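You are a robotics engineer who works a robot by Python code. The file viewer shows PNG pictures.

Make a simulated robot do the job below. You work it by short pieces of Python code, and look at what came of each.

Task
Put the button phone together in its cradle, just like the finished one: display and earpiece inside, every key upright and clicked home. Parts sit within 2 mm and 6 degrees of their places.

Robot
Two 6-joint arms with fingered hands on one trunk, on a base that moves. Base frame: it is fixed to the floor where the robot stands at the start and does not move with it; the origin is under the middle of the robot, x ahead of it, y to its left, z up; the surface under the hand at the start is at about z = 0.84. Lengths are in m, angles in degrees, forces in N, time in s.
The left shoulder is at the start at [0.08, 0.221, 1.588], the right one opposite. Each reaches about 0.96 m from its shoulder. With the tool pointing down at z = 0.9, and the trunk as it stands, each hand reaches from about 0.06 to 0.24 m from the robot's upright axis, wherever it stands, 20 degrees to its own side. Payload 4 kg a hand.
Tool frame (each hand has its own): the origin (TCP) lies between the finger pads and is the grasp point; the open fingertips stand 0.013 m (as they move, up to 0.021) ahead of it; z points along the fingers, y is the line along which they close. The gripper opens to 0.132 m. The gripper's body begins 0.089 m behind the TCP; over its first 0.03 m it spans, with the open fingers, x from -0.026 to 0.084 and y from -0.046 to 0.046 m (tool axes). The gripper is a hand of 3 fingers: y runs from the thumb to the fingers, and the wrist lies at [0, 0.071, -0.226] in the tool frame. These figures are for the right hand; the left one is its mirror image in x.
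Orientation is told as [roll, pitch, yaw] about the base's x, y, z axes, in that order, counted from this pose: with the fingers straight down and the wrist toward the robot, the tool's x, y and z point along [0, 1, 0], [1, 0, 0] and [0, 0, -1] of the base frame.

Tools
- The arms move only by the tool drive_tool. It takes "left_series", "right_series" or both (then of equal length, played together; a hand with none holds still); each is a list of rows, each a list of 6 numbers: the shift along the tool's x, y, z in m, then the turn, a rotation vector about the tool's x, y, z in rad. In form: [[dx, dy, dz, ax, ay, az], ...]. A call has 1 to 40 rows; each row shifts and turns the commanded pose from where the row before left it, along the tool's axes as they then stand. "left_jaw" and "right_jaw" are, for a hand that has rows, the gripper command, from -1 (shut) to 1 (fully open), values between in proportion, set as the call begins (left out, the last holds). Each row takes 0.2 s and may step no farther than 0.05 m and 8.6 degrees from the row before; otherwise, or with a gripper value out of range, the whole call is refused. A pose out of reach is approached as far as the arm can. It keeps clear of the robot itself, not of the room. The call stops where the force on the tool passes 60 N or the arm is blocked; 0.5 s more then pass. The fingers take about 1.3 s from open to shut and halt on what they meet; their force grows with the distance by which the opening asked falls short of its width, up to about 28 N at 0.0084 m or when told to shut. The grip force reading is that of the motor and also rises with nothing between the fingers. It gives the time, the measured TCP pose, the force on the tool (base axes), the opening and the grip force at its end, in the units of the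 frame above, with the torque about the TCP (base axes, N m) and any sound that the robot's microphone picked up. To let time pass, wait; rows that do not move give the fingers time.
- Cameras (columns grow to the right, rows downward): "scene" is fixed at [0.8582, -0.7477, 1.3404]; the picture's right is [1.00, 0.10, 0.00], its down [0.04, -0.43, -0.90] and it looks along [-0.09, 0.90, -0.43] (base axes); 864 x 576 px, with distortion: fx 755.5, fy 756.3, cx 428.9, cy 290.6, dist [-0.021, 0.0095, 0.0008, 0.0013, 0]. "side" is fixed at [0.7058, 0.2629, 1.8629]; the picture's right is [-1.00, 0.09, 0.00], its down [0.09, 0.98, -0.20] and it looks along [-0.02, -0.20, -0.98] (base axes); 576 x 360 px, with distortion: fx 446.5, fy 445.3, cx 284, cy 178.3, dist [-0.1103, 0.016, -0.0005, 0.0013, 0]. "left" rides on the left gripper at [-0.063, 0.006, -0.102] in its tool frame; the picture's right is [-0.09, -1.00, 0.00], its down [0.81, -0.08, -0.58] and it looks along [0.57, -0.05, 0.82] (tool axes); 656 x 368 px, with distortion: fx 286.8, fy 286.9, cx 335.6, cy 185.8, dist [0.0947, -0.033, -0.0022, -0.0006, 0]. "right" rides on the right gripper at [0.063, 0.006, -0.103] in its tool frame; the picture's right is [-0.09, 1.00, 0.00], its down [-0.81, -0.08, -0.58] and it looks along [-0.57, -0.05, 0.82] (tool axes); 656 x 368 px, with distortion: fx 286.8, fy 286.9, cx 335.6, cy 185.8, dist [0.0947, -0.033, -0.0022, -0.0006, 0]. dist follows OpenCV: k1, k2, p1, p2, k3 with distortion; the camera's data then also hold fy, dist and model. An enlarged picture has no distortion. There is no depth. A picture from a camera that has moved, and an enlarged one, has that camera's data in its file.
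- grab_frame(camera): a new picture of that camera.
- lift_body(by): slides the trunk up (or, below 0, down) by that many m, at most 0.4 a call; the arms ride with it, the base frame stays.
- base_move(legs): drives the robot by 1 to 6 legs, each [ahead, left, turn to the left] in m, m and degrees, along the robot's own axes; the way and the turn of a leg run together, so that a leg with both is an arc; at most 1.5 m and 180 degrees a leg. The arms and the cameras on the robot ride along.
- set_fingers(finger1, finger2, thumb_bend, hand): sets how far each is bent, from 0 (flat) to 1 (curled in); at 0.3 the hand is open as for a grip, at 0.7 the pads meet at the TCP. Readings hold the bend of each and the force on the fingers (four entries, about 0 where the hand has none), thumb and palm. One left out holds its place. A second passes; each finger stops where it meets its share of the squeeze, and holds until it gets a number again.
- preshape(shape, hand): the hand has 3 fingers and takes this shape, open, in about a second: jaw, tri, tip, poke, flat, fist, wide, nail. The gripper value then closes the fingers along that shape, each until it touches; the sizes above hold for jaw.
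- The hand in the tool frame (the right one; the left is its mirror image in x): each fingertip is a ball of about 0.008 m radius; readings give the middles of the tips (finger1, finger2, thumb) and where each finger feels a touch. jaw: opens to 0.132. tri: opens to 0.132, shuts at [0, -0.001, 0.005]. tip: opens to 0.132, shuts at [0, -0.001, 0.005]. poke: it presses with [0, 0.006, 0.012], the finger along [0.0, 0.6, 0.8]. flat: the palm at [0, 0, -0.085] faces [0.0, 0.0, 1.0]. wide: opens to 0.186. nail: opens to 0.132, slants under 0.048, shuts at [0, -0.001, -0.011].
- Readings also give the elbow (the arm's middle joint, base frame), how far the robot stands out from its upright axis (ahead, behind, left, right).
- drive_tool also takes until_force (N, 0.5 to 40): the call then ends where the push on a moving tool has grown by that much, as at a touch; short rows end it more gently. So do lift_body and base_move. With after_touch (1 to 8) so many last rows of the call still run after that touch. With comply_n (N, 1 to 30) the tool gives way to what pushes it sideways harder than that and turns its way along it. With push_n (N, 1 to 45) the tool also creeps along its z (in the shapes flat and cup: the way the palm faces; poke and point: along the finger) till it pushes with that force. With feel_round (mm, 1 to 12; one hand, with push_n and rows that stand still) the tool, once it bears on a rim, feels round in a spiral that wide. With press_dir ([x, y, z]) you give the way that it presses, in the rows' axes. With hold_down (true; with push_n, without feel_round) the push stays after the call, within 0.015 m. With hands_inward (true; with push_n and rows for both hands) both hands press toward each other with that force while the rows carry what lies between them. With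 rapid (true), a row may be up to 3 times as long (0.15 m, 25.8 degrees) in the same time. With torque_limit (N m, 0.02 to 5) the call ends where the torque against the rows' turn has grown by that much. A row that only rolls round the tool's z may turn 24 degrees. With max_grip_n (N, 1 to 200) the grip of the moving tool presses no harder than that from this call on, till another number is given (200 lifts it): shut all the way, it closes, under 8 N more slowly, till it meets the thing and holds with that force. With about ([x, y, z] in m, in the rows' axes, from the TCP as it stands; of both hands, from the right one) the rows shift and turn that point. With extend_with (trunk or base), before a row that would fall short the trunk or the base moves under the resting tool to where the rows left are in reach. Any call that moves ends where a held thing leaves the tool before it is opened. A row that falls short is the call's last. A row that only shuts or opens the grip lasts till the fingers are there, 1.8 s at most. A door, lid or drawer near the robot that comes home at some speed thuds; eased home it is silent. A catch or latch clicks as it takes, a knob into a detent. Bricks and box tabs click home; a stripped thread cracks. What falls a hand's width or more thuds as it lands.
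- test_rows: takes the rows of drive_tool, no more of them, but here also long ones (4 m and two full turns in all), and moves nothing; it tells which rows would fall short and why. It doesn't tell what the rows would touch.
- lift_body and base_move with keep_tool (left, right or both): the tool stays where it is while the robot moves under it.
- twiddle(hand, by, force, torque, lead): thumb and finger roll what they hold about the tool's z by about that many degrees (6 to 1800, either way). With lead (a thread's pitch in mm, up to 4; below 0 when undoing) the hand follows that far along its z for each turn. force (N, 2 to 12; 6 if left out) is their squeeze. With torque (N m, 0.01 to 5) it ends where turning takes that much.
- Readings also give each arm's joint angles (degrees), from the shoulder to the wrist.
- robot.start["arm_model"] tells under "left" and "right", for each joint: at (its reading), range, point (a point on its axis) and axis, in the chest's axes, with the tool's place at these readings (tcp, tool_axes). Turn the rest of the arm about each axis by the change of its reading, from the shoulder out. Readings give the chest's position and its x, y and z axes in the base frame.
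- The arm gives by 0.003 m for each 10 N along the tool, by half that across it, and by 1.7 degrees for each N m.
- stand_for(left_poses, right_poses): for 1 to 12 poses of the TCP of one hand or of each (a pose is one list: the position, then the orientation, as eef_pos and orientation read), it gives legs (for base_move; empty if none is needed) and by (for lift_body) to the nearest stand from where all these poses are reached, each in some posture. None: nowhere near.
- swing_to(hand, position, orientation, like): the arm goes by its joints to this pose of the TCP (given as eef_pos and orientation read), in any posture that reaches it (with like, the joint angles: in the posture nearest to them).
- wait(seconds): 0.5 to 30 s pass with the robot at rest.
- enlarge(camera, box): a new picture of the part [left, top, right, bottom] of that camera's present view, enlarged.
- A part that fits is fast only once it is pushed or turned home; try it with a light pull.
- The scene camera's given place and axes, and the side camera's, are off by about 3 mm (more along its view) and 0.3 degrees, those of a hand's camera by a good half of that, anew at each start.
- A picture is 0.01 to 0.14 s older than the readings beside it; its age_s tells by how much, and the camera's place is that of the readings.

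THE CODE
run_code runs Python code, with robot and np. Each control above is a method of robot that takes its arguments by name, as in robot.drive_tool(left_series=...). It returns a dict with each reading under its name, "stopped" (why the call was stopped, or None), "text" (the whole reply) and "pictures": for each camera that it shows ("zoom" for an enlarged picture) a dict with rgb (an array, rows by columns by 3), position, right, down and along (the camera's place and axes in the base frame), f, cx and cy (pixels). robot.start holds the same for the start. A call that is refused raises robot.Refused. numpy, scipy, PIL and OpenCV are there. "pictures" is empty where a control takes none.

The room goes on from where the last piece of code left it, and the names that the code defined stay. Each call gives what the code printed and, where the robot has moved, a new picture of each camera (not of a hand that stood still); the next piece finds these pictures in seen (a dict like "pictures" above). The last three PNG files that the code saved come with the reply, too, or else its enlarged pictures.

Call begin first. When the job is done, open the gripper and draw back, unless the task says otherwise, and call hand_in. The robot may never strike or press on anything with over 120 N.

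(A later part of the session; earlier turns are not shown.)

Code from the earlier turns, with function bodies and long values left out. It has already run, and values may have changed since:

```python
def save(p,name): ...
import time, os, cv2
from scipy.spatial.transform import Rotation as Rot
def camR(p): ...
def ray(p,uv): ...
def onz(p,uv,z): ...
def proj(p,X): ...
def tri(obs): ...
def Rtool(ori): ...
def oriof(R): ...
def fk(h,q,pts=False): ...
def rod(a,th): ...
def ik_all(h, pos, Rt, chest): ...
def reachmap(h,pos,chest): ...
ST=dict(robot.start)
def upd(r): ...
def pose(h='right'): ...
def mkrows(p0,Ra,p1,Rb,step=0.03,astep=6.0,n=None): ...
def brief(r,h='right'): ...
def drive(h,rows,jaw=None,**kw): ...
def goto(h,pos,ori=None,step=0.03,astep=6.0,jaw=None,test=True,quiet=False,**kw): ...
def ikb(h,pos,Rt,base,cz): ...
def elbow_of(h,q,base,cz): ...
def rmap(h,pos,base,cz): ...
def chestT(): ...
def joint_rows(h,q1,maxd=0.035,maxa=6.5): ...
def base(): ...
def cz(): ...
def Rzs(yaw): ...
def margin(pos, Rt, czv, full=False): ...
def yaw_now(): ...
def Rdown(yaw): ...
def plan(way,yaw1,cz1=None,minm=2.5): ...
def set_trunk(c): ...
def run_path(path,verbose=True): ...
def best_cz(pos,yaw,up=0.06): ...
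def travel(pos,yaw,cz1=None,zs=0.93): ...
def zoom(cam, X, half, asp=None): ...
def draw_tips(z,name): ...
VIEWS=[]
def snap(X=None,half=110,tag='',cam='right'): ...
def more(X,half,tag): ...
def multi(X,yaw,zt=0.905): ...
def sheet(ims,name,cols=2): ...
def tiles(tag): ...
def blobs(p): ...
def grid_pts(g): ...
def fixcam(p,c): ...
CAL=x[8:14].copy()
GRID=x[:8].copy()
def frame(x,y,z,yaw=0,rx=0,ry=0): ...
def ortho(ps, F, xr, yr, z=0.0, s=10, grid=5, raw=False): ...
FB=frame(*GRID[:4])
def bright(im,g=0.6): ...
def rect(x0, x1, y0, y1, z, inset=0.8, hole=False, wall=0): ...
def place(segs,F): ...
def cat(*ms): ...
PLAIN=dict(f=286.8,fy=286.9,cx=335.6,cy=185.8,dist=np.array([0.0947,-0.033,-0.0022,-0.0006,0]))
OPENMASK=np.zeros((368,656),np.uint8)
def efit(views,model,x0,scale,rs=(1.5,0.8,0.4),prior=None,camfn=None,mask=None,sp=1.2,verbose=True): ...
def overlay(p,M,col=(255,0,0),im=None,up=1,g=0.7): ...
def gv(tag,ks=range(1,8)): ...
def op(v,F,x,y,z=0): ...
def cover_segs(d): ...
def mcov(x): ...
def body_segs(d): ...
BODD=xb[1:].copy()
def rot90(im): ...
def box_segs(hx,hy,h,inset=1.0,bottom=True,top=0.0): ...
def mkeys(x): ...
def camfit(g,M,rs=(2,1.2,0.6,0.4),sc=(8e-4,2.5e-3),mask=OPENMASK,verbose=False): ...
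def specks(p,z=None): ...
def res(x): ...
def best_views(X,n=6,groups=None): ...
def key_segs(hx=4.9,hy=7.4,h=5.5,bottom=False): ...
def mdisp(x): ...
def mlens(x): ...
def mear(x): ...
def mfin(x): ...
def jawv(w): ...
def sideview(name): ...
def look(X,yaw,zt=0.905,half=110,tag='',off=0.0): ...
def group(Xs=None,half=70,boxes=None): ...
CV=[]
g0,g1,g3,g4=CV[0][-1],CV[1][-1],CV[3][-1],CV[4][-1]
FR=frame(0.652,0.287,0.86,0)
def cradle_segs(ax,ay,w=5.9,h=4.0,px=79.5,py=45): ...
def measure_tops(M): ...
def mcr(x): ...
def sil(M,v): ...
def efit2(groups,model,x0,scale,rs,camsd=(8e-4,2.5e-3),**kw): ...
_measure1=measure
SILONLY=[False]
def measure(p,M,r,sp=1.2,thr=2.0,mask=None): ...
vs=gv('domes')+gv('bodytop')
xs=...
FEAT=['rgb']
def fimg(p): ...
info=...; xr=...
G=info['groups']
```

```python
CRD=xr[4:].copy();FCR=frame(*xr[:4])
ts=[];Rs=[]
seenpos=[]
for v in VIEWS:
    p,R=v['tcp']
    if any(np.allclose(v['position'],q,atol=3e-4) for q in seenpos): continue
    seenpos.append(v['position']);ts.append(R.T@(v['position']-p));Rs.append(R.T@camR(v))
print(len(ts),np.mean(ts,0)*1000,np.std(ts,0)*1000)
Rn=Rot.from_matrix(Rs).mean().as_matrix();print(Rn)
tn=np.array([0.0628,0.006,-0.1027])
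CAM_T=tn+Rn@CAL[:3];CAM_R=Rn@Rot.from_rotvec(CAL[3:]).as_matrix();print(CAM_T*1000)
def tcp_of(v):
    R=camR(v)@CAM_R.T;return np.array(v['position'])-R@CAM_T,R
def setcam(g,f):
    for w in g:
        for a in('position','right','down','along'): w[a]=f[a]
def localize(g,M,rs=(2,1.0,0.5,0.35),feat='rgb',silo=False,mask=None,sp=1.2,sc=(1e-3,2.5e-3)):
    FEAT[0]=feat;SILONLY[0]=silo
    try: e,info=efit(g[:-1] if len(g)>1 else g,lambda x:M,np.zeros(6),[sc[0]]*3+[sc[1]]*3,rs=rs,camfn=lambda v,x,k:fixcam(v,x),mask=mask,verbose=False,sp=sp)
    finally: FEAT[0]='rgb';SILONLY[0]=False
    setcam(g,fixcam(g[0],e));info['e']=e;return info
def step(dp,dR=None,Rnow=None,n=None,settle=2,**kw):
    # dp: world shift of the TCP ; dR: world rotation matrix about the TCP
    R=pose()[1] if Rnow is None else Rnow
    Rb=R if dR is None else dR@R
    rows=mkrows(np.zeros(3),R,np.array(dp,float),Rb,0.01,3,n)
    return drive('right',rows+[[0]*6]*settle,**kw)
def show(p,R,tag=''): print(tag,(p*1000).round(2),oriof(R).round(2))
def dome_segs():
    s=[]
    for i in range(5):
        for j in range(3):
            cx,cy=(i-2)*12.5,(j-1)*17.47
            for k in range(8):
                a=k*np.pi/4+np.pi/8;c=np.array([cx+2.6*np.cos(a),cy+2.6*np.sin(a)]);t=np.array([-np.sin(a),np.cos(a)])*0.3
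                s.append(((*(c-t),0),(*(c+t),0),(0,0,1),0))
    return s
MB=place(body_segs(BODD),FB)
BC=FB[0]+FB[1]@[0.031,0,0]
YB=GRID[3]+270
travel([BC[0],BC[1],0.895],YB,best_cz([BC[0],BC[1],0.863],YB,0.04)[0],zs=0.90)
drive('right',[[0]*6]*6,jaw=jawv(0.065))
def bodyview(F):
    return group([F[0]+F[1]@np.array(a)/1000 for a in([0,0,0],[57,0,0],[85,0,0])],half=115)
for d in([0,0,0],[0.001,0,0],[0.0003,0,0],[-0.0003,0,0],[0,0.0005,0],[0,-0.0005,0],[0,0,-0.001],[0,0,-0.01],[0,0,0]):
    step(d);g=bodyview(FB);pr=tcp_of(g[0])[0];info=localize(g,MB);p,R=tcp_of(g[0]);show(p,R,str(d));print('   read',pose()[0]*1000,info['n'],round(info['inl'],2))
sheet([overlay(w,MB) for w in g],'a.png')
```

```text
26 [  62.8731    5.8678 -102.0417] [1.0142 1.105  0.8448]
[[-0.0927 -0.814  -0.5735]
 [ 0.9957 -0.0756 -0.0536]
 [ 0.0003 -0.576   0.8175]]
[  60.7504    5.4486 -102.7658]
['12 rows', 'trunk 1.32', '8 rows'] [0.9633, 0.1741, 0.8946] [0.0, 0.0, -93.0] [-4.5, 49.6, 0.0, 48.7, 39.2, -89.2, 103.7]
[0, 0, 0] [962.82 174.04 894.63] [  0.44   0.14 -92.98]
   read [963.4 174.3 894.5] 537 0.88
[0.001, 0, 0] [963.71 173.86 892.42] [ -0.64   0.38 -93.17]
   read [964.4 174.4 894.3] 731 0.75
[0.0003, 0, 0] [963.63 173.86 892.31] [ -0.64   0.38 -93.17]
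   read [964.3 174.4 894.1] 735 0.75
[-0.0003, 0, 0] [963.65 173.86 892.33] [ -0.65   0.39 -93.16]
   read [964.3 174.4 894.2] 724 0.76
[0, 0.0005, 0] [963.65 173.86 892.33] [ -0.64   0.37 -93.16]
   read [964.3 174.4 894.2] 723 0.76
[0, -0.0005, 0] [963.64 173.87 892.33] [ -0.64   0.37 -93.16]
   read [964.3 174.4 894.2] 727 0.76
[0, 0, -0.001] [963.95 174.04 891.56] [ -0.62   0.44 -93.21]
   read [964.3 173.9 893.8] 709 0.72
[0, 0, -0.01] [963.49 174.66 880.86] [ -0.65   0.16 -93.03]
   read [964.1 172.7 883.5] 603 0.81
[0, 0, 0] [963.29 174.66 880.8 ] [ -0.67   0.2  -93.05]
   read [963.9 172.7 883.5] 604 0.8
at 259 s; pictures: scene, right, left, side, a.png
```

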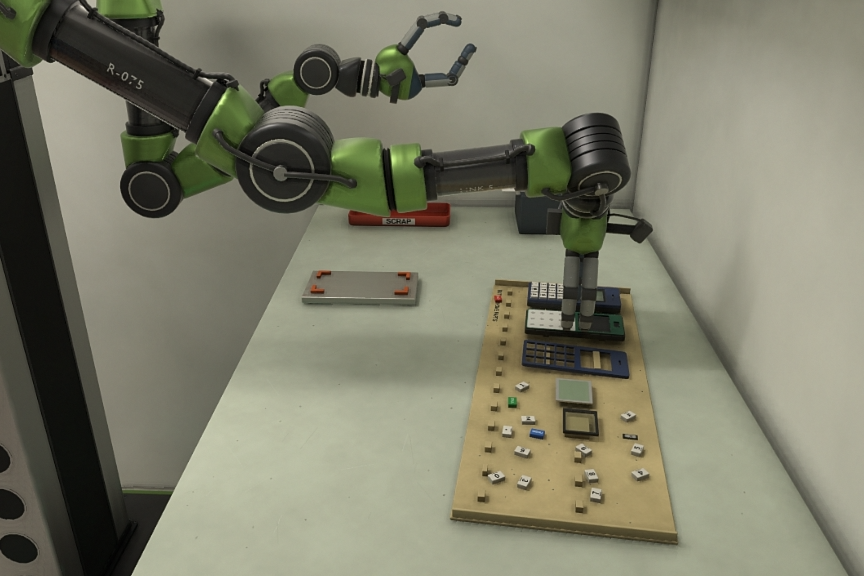

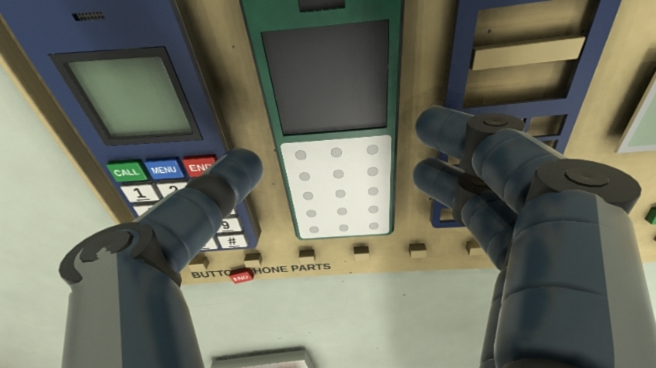

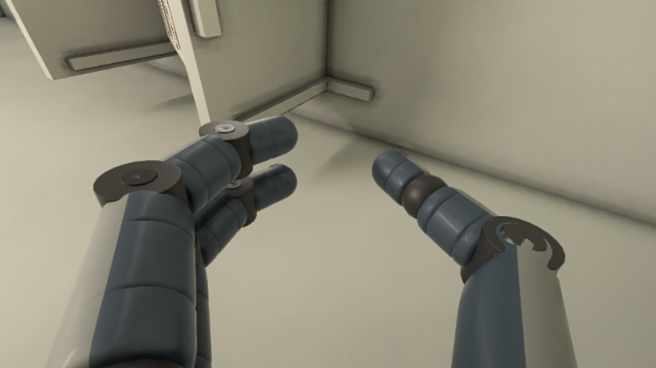

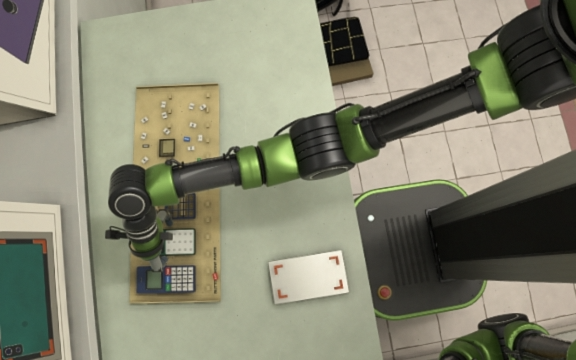

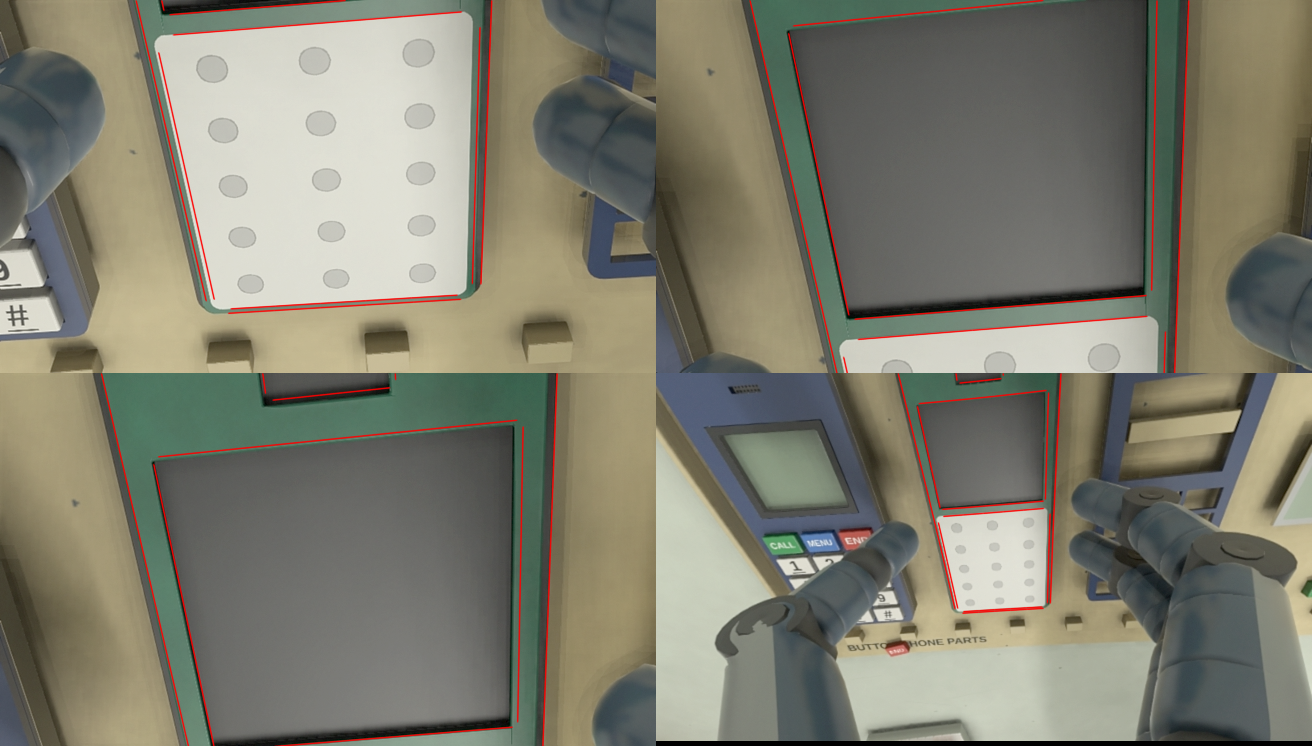

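```python
def samples(p,M,sp,mask=None):
    A,B,N,Wl=M;bottom=Wl[:,2]>1e-9;vis=((p['position']-(A+B)/2)*N).sum(1)>0
    keep=np.where(sil(M,p) if SILONLY[0] else (~bottom|vis))[0]
    A,B=A[keep],B[keep];L=np.linalg.norm(B-A,axis=1)*1000
    si=np.concatenate([np.full(max(1,int(l/sp)),i) for i,l in enumerate(L)]);t=np.concatenate([(np.arange(max(1,int(l/sp)))+.5)/max(1,int(l/sp)) for l in L])
    X=A[si]+(B-A)[si]*t[:,None];u=proj(p,X);d=proj(p,X+(B-A)[si]*1e-3)-u;d/=np.linalg.norm(d,axis=1)[:,None];n=np.stack([-d[:,1],d[:,0]],1)
    H,W=p['rgb'].shape[:2];dep=(X-p['position'])@np.array(p['along'])
    ok=(u[:,0]>3)&(u[:,0]<W-4)&(u[:,1]>3)&(u[:,1]<H-4)&(dep>0.03)
    if mask is not None:
        q=dict(p);q.update(PLAIN);up=np.round(proj(q,X)).astype(int);ok&=mask[np.clip(up[:,1],0,367),np.clip(up[:,0],0,655)]==0
    if p.get('occ') is not None: ok&=~p['occ'](p,X)
    return X[ok],u[ok],n[ok]
def gradim(p,sig):
    c=p.setdefault('_fc',{});k=(FEAT[0],'g',round(sig,1))
    if k not in c:
        f=cv2.GaussianBlur(fimg(p),(0,0),sig) if sig>0.3 else fimg(p)
        gx=cv2.Sobel(f,cv2.CV_32F,1,0)/8;gy=cv2.Sobel(f,cv2.CV_32F,0,1)/8
        c[k]=np.dstack([(gx*gx).sum(2),(gx*gy).sum(2),(gy*gy).sum(2)])
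    return c[k]
def coarse(views,M,shifts,sp=2.5,mask=None,cap=7.0,prior=None):
    # shifts: K x 3 world shifts of the model ; returns score per shift
    sc=np.zeros(len(shifts));nt=0
    for p in views:
        X,u,n=samples(p,M,sp,mask)
        if len(X)==0: continue
        J=np.stack([(proj(p,X+np.eye(3)[a]*1e-3)-u)*1e3 for a in range(3)],2)
        G=gradim(p,0.8)
        for a in range(0,len(shifts),4000):
            U=(u[None]+np.einsum('nij,kj->kni',J,shifts[a:a+4000])).astype(np.float32)
            v=cv2.remap(G,U[...,0],U[...,1],cv2.INTER_LINEAR)
            g=np.sqrt(np.maximum(v[...,0]*n[:,0]**2+2*v[...,1]*n[:,0]*n[:,1]+v[...,2]*n[:,1]**2,0))
            sc[a:a+4000]+=(g/(g+cap)).sum(1)
        nt+=len(X)
    return sc/max(nt,1)
def camgrid(v,r=3.0,rz=3.0,st=0.25,stz=0.6):
    a=np.arange(-r,r+1e-6,st);b=np.arange(-rz,rz+1e-6,stz)
    return np.stack(np.meshgrid(a,a,b),-1).reshape(-1,3)/1000
def localize(g,M,rs=(0.5,0.35),feat='rgb',silo=False,mask=None,sp=1.2,sc=(1e-3,2.5e-3),r=3.5,csp=3.0):
    FEAT[0]=feat;SILONLY[0]=silo;vs=g[:-1] if len(g)>1 else g
    try:
        if r:
            C=camgrid(g[0],r,r);sh=C@camR(g[0]).T
            s=coarse(vs,M,sh,csp,mask)*(1-0.004*(C**2).sum(1)*1e6/2);k=np.argmax(s)
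            setcam(g,fixcam(g[0],np.r_[-C[k],0,0,0]));c0=-C[k]
        else: c0=np.zeros(3)
        e,info=efit(vs,lambda x:M,np.zeros(6),[sc[0]]*3+[sc[1]]*3,rs=rs,camfn=lambda v,x,k:fixcam(v,x),mask=mask,verbose=False,sp=sp)
    finally: FEAT[0]='rgb';SILONLY[0]=False
    setcam(g,fixcam(g[0],e));e[:3]+=c0;info['e']=e;return info
def bodyview(F):
    return group([F[0]+F[1]@np.array(a)/1000 for a in([0,0,0],[62,0,0])],half=120)
def trial(d,tag=None):
    if d is not None: step(np.array(d)/1000)
    g=bodyview(FB);info=localize(g,MB);p,R=tcp_of(g[0])
    print(tag or d,((p-pl[0])*1000).round(2),'abs',(p*1000).round(2),oriof(R).round(2),'read',(pose()[0]*1000).round(1),round(info['inl'],2));pl[0]=p;return g
pl=[pose()[0]];t=time.time()
for d in([0,0,0],[0,.3,0],[0,.3,0],[0,.3,0],[0,.3,0],[0,.3,0],[0,-.5,0],[0,-.5,0],[0,-.5,0],[.3,0,0],[.3,0,0],[.3,0,0],[.3,0,0],[-.6,0,0],[-.6,0,0],[0,0,.5],[0,0,.5],[0,0,.5]): g=trial(d)
print(time.time()-t)
sheet([overlay(w,MB) for w in g],'a.png')
```

```text
[0, 0, 0] [ 0.06  1.05 -0.33] abs [963.96 173.75 883.17] [  0.44   0.14 -92.98] read [963.9 172.7 883.5] 0.85
[0, 0.3, 0] [0.54 1.11 0.09] abs [964.49 174.86 883.27] [  0.42   0.13 -92.97] read [964.9 174.4 884.4] 0.86
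[0, 0.3, 0] [-0.03  0.25 -0.04] abs [964.47 175.11 883.23] [  0.4    0.13 -92.97] read [964.8 174.6 884.3] 0.87
[0, 0.3, 0] [-0.05 -0.03 -0.07] abs [964.42 175.08 883.15] [  0.42   0.13 -92.97] read [964.8 174.6 884.2] 0.87
[0, 0.3, 0] [0.02 0.   0.04] abs [964.44 175.09 883.19] [  0.41   0.13 -92.97] read [964.8 174.6 884.3] 0.87
[0, 0.3, 0] [ 0.22  1.22 -0.02] abs [964.66 176.3  883.16] [  0.38   0.14 -92.99] read [963.9 176.1 882.4] 0.87
[0, -0.5, 0] [0.02 0.01 0.04] abs [964.68 176.31 883.21] [  0.4    0.14 -92.99] read [964.  176.1 882.4] 0.87
[0, -0.5, 0] [-0.54 -0.86 -0.18] abs [964.14 175.45 883.02] [  0.39   0.12 -92.98] read [963.6 176.  883.6] 0.86
[0, -0.5, 0] [-0.36 -0.67  0.08] abs [963.79 174.78 883.1 ] [  0.4    0.17 -92.98] read [963.2 174.8 883.2] 0.87
[0.3, 0, 0] [ 0.8  -0.55  0.03] abs [964.59 174.23 883.14] [  0.42   0.15 -92.97] read [964.3 173.6 882.5] 0.87
[0.3, 0, 0] [0.23 0.5  0.08] abs [964.82 174.73 883.22] [  0.42   0.13 -92.98] read [964.5 174.1 882.6] 0.87
[0.3, 0, 0] [ 0.3   0.2  -0.06] abs [965.12 174.93 883.16] [  0.39   0.16 -92.98] read [965.7 175.1 882.5] 0.87
[0.3, 0, 0] [0.05 0.   0.1 ] abs [965.17 174.93 883.25] [  0.41   0.17 -92.98] read [965.7 175.1 882.6] 0.87
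[-0.6, 0, 0] [-0.67  0.1  -0.01] abs [964.5  175.04 883.24] [  0.42   0.16 -93.  ] read [964.5 175.1 883.4] 0.86
[-0.6, 0, 0] [-0.04  0.02 -0.02] abs [964.46 175.06 883.22] [  0.41   0.14 -92.98] read [964.4 175.1 883.4] 0.87
[0, 0, 0.5] [-0.81 -0.82  0.55] abs [963.65 174.24 883.77] [  0.29   0.   -92.89] read [963.7 174.6 884.5] 0.84
[0, 0, 0.5] [0.43 0.13 1.3 ] abs [964.08 174.36 885.07] [  0.41   0.14 -92.98] read [964.1 173.9 884.6] 0.88
[0, 0, 0.5] [-0.05  0.11 -0.25] abs [964.03 174.48 884.82] [  0.29   0.02 -92.89] read [964.2 173.9 884.6] 0.87
64.17369961738586
at 272 s; pictures: scene, side, a.png
```

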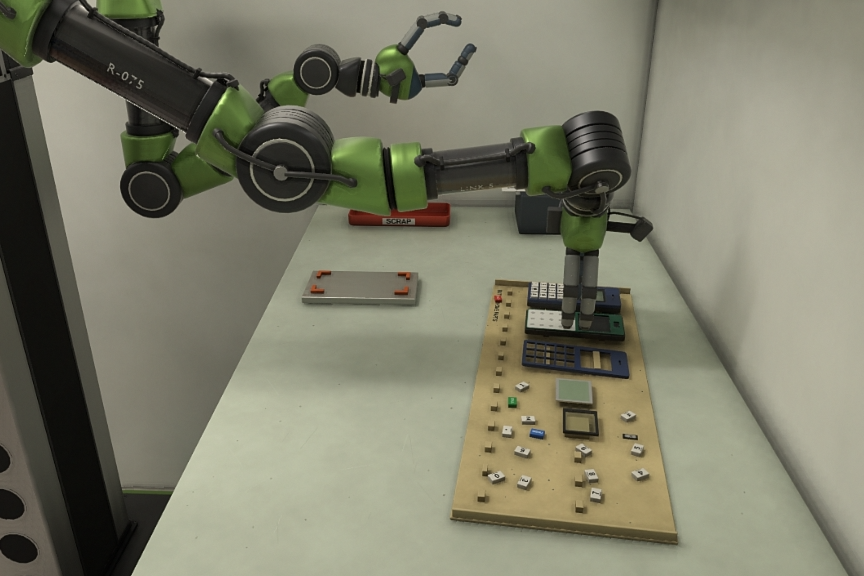

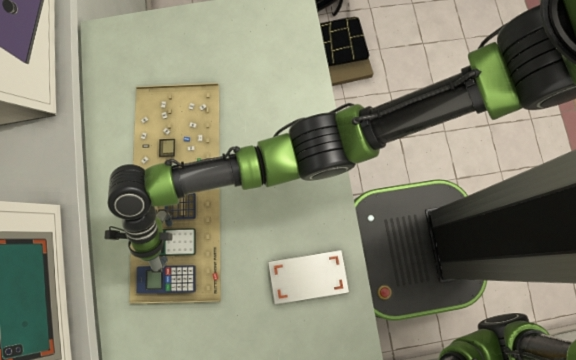

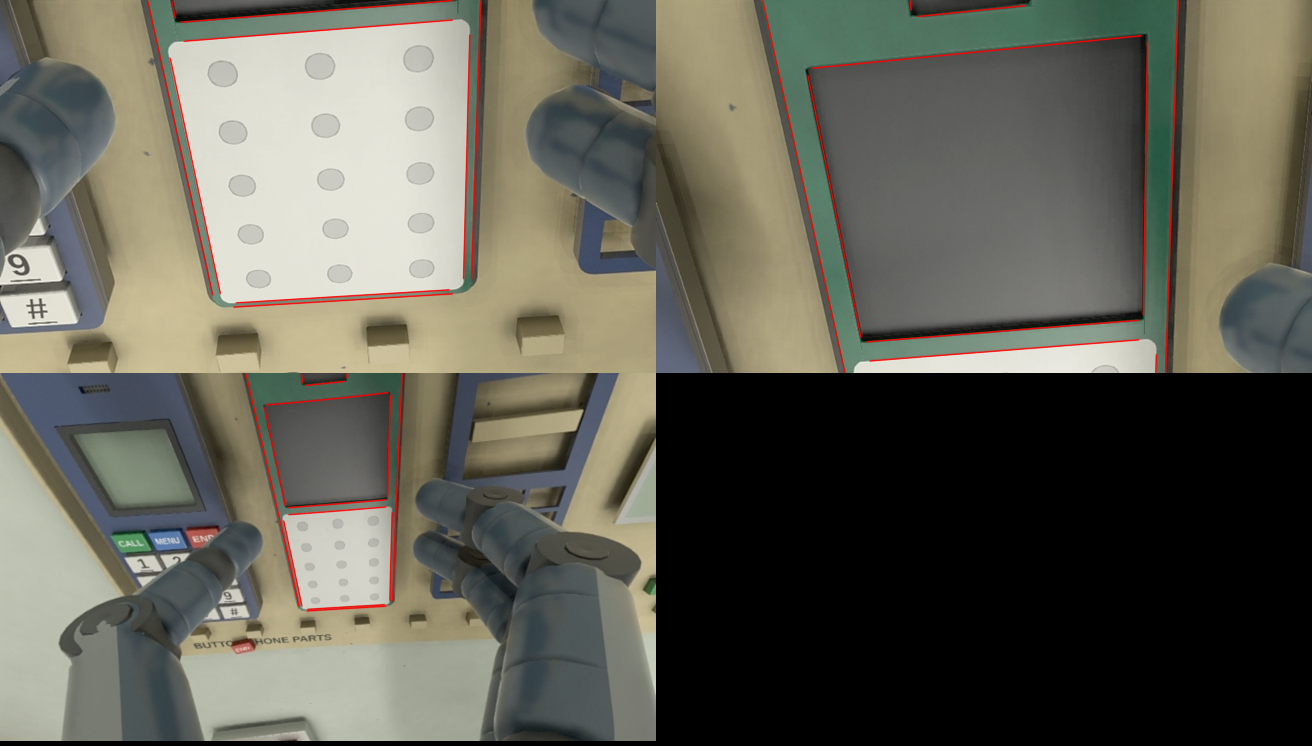

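```python
def rows_world(ds,R=None):
    R=pose()[1] if R is None else R
    return [[float(x) for x in R.T@(np.array(d)/1000)]+[0,0,0] for d in ds]
Rfix=Rdown(YB)
print('up 3 and back')
for i in range(5):
    drive('right',rows_world([[0,0,3],[0,0,0],[0,0,0],[0,0,-1],[0,0,-1],[0,0,-1],[0,0,0],[0,0,0]],Rfix));trial(None,'z')
print('diag and back')
for i in range(5):
    drive('right',rows_world([[3,3,3],[0,0,0],[0,0,0]]+[[-.5,-.5,-.5]]*6+[[0,0,0]]*2,Rfix));trial(None,'d')
print('diag, +0.2 y each')
for i in range(5):
    drive('right',rows_world([[3,3.2,3],[0,0,0],[0,0,0]]+[[-.5,-.5,-.5]]*6+[[0,0,0]]*2,Rfix));trial(None,'d+')
print('wait')
for i in range(2):
    upd(robot.wait(seconds=2));trial(None,'w')
```

```text
up 3 and back
z [-0.08  0.37  0.52] abs [963.95 174.84 885.33] [  0.41   0.17 -92.99] read [964.  174.4 884.8] 0.88
z [ 0.18 -0.24 -0.12] abs [964.13 174.6  885.21] [  0.41   0.15 -92.97] read [964.2 174.2 884.7] 0.88
z [ 0.13 -0.07 -0.41] abs [964.26 174.53 884.8 ] [  0.32   0.02 -92.88] read [964.4 174.  884.6] 0.87
z [-0.16  0.6   0.28] abs [964.09 175.13 885.08] [  0.31   0.03 -92.9 ] read [964.2 173.8 885.5] 0.87
z [ 0.08 -0.33 -0.75] abs [964.17 174.8  884.33] [  0.1    0.22 -93.03] read [964.4 173.7 885.3] 0.86
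diag and back
d [ 0.08  0.47 -0.01] abs [964.25 175.27 884.32] [  0.41   0.16 -92.99] read [963.3 175.  884.8] 0.87
d [-0.29 -0.58  0.5 ] abs [963.96 174.69 884.82] [  0.41   0.16 -92.99] read [964.3 174.5 884.3] 0.86
d [-0.19  0.22 -0.4 ] abs [963.77 174.92 884.42] [  0.41   0.14 -92.98] read [964.1 174.8 883.9] 0.86
d [-0.53  0.63 -0.2 ] abs [963.25 175.54 884.23] [  0.4    0.12 -92.97] read [963.3 175.8 884.5] 0.86
d [-0.82  0.05  0.22] abs [962.43 175.6  884.45] [  0.4    0.15 -92.99] read [963.2 175.7 885.1] 0.86
diag, +0.2 y each
d+ [0.26 0.16 0.32] abs [962.69 175.76 884.76] [  0.4    0.15 -92.98] read [963.5 175.9 885.4] 0.87
d+ [-0.32  0.76 -0.79] abs [962.37 176.51 883.97] [  0.04   0.17 -93.02] read [962.9 177.1 884.8] 0.87
d+ [-0.55  0.76  0.81] abs [961.82 177.27 884.78] [  0.37   0.13 -92.97] read [961.2 177.6 884.4] 0.87
d+ [ 0.77 -0.28  0.2 ] abs [962.59 176.99 884.98] [  0.4    0.11 -92.98] read [962.  177.1 886.4] 0.87
d+ [-0.45  0.72 -0.48] abs [962.14 177.7  884.51] [  0.35   0.13 -92.97] read [962.3 177.2 883.9] 0.88
wait
w [0.1  0.08 0.11] abs [962.24 177.78 884.61] [  0.38   0.1  -92.96] read [962.4 177.3 884. ] 0.89
w [0.01 0.   0.01] abs [962.24 177.78 884.62] [  0.38   0.09 -92.96] read [962.4 177.3 884. ] 0.89
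at 307 s; pictures: scene, right, side, 585_zoom.png, 588_zoom.png, 589_zoom.png
```

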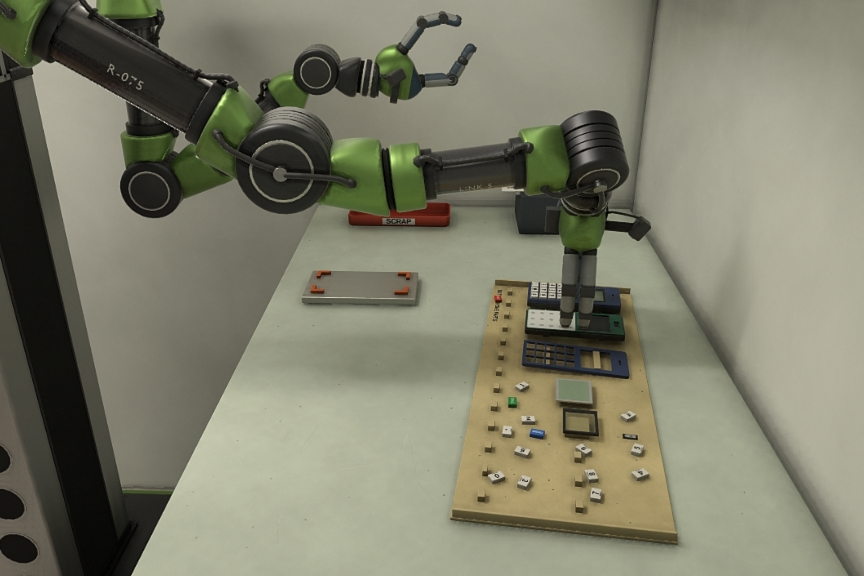

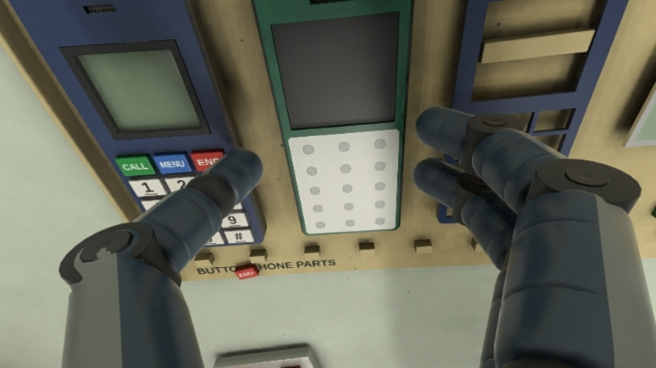

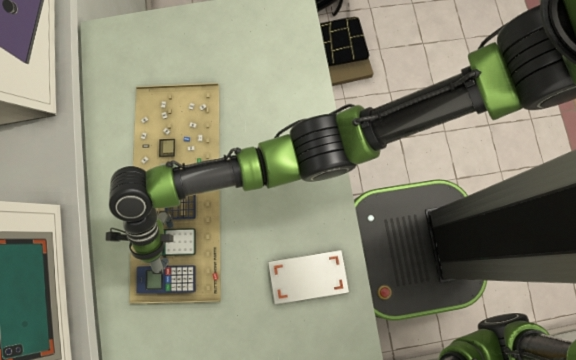

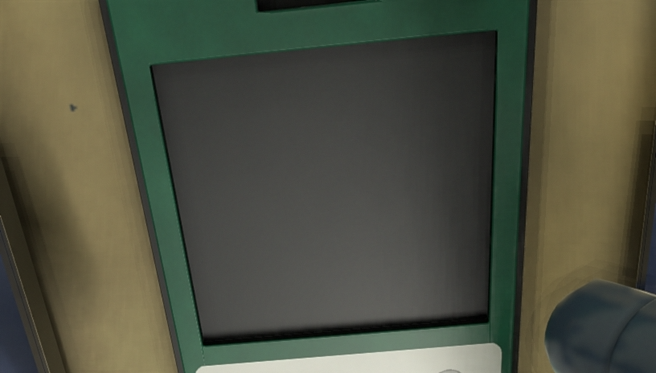

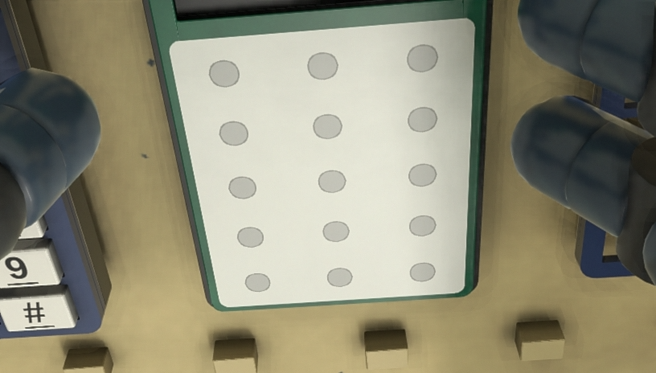

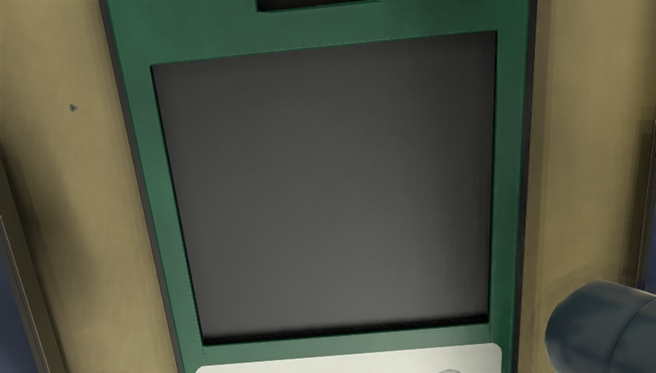

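```python
LAST={}
def servo(meas,tol=(0.4,0.4,0.5),atol=0.5,n=10,quiet=False,gain=1.0):
    # meas() -> (dp world [m], dR world about the TCP, true R)
    for i in range(n):
        dp,dR,R=meas();rv=np.degrees(Rot.from_matrix(dR).as_rotvec());dt=R.T@dp*1000
        ok=(np.abs(dt)<np.array(tol)).all() and np.abs(rv).max()<atol
        if not quiet or ok or i==n-1: print('  err tool mm',dt.round(2),'deg',rv.round(2),'OK' if ok else '')
        if ok: return True
        if i==n-1: break
        if np.abs(rv).max()<atol*0.6: dR=None
        r=step(dp*gain,dR,R)
        if r['stopped']: print(r['stopped']);return False
    return False
def to_tcp(getg,M,pt,Rt,**kw):
    def meas():
        g=getg();info=localize(g,M,**kw);p,R=tcp_of(g[0]);LAST['g']=g;LAST['info']=info;LAST['tcp']=(p,R)
        if info['inl']<0.55: print('weak fit',info['inl'],info['n']);raise RuntimeError('fit')
        return np.array(pt)-p,Rt@R.T,R
    return meas
servo(to_tcp(lambda:bodyview(FB),MB,[BC[0],BC[1],0.879],Rdown(YB)),tol=(0.7,0.5,0.8),atol=0.35)
r=step([0,0,-0.0115],Rnow=LAST['tcp'][1],n=4,until_force=4);brief(r)
servo(to_tcp(lambda:bodyview(FB),MB,[BC[0],BC[1],0.8668],Rdown(YB)),tol=(1.0,0.6,0.5),atol=0.6)
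print(ST['right_force'],ST['right_finger forces'])
sheet([overlay(w,MB) for w in LAST['g']]+[zoom('scene',BC,65)],'a.png')
```

```text
err tool mm [1.74 3.04 5.63] deg [-0.07  0.39 -0.26] 
  err tool mm [-0.04  0.19 -0.39] deg [-0.09 -0.44  0.26] 
  err tool mm [0.48 0.3  0.26] deg [-0.08  0.32 -0.25] OK
t=310.0 right [0.9634, 0.1758, 0.8685] [0.0, 0.1, -93.0] F [-0.8, 0.6, 0.0] open 0.0646 gf 0.0 stop: None
  err tool mm [0.43 0.04 0.74] deg [-0.06 -0.05 -0.28] 
  err tool mm [-0.1   0.21  0.11] deg [-0.1   0.07 -0.23] OK
[0.3, 0.7, 0.0] [0.1, 0.0, 0.0, 0.1, 0.0, 0.0]
at 311 s; pictures: scene, right, side, a.png
```

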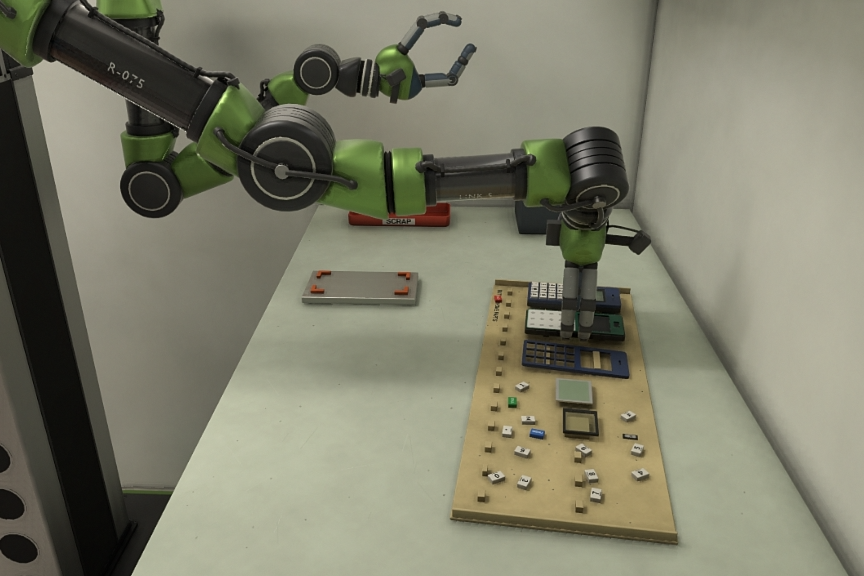

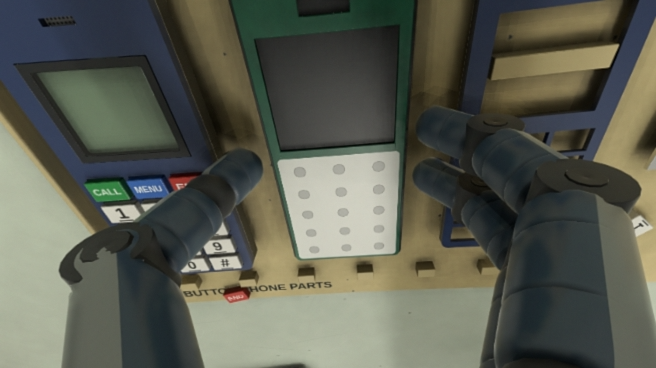

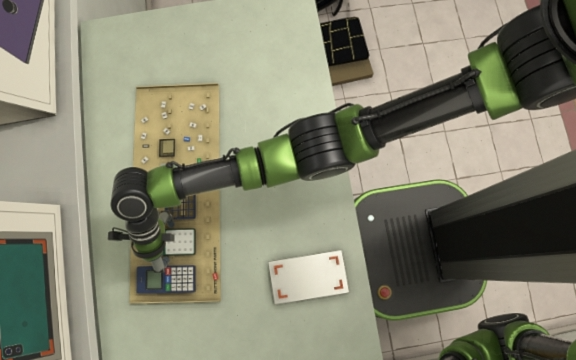

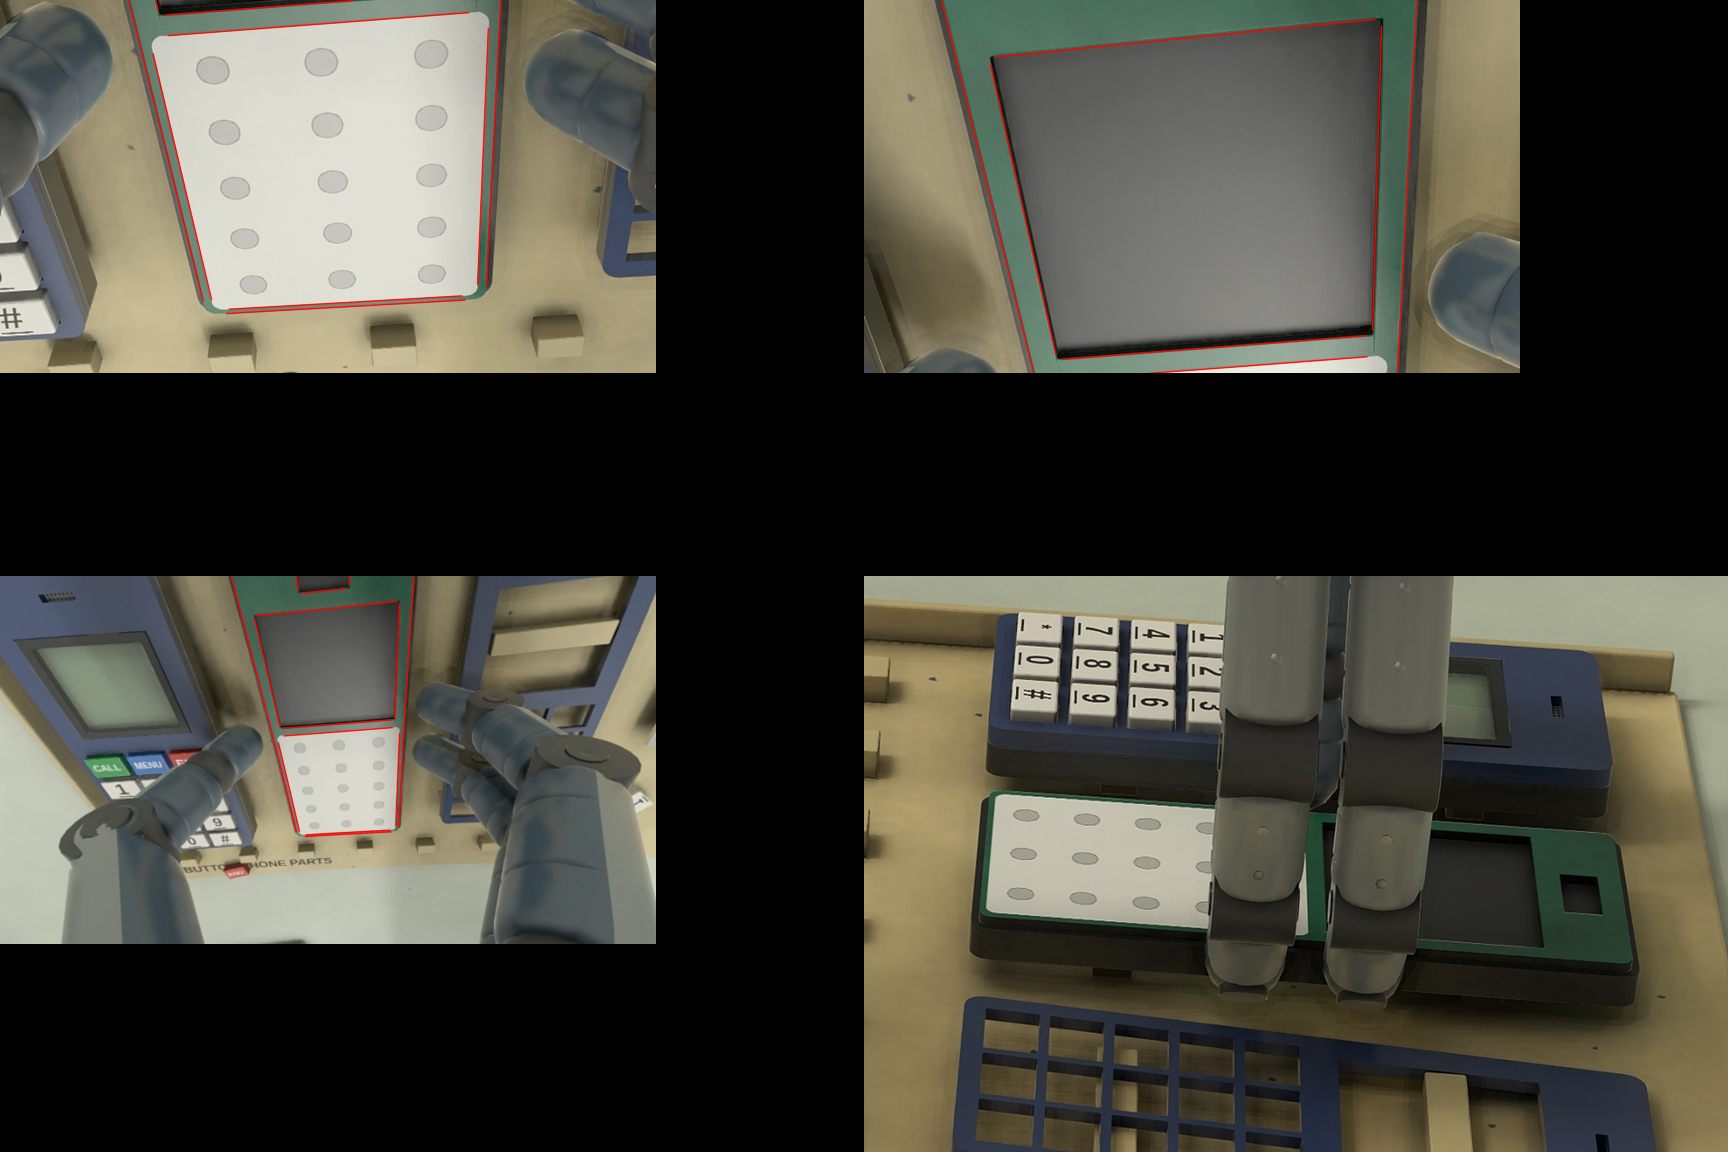

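```python
def intool(g):
    out=[]
    for w in g:
        w.setdefault('_fc',{});q=dict(w);q['position']=CAM_T.copy();q['right'],q['down'],q['along']=CAM_R.T;out.append(q)
    return out
def comp(A,B): return A[0]+A[1]@B[0],A[1]@B[1]
def inv(A): return -A[1].T@A[0],A[1].T
def perturb(F,x): return F[0]+x[:3],F[1]@Rot.from_rotvec(np.radians(x[3:6])).as_matrix()
def objfit(g,segs,F0,r=2.0,rz=None,rs=(0.6,0.4,0.3),feat='rgb',silo=False,sd=(1.5e-3,1.5e-3,1.5e-3,3,3,3),sp=1.0,csp=2.5,yaws=(0,),mask=None,st=0.25):
    vs=g[:-1] if len(g)>1 else g;FEAT[0]=feat;SILONLY[0]=silo
    try:
        if r:
            a=np.arange(-r,r+1e-6,st);b=np.arange(-(r if rz is None else rz),(r if rz is None else rz)+1e-6,0.5)
            sh=np.stack(np.meshgrid(a,a,b),-1).reshape(-1,3)/1000;best=None
            for y in yaws:
                F=perturb(F0,np.array([0,0,0,0,0,y]));s=coarse(vs,place(segs,F),sh,csp,mask)*(1-0.003*(sh**2).sum(1)*1e6/2);k=np.argmax(s)
                if best is None or s[k]>best[0]: best=(s[k],(F[0]+sh[k],F[1]))
            F0=best[1]
        x,info=efit(vs,lambda x:place(segs,perturb(F0,x)),np.zeros(6),sd,rs=rs,verbose=False,sp=sp,mask=mask)
    finally: FEAT[0]='rgb';SILONLY[0]=False
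    return perturb(F0,x),info
FLIP=np.diag([1.,-1,-1])
def showF(F,tag='',tool=False):
    e=Rot.from_matrix((FLIP@F[1]) if tool else F[1]).as_euler('xyz',degrees=True);print(tag,(F[0]*1000).round(2),e.round(2))
def grip(jaw,n=6,**kw):
    r=drive('right',[[0]*6]*n,jaw=jaw,**kw);print('grip: open',r['right_opening'],'gf',r['right_finger_force'],r['right_finger forces'],'F',r['right_force'],r['right_fingertips'],r['stopped']);return r
HELD=comp(inv(LAST['tcp']),FB);showF(HELD,'before',True)
r=grip(-1,8,max_grip_n=14);print(r['text'][-600:])
r=step([0,0,0.004],n=2);brief(r)
g=bodyview(FB);gt=intool(g);HELD,info=objfit(gt,body_segs(BODD),HELD,r=3);showF(HELD,'held',True);print(info['inl'])
sheet([overlay(w,place(body_segs(BODD),HELD)) for w in gt]+[zoom('scene',BC,65)['rgb'][100:473,100:756]],'a.png')
```

```text
before [-31.1    0.09   5.59] [-0.11  0.07 -0.23]
grip: open 0.0496 gf 5.2 [2.2, 2.2, 0.0, 0.0, 2.9, 0.0] F [-0.5, -1.8, 3.5] [[0.0117, 0.0333, 0.0055], [-0.0115, 0.0332, 0.0056], [-0.0003, -0.0332, 0.0039]] None
 [[0.0117, 0.0333, 0.0055], [-0.0115, 0.0332, 0.0056], [-0.0003, -0.0332, 0.0039]]
right_touch: [[0.012, 0.0289, 0.0097], [-0.0119, 0.0295, 0.0113], [0.0007, -0.0287, 0.0088]]
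right_joint angles: [-4.6, 50.2, 0.0, 43.2, 39.2, -85.4, 100.7]
right_elbow: [0.6171, 0.0555, 1.1137]
right joints allow a turn about the tool's z of: [60.0, -20.0]
trunk travel left (down, up): [-0.575, 0.265]
robot x, y, heading: [0.211, 0.2269, 3.5]
stands out: [0.834, 0.29, 0.298, 0.298]
chest position: [0.2173, 0.2257, 1.3252]
chest axes: [[0.9981, 0.0622, -0.0023], [-0.0622, 0.9981, -0.0001], [0.0023, 0.0003, 1.0]]
t=314.5 right [0.9647, 0.1743, 0.8728] [0.0, 0.0, -93.1] F [-0.3, -1.0, 2.8] open 0.0403 gf 9.8 stop: None
held [-29.48   0.29   7.79] [ 0.66 -0.47 -0.61]
0.8099688473520249
at 315 s; pictures: scene, right, side, a.png
```

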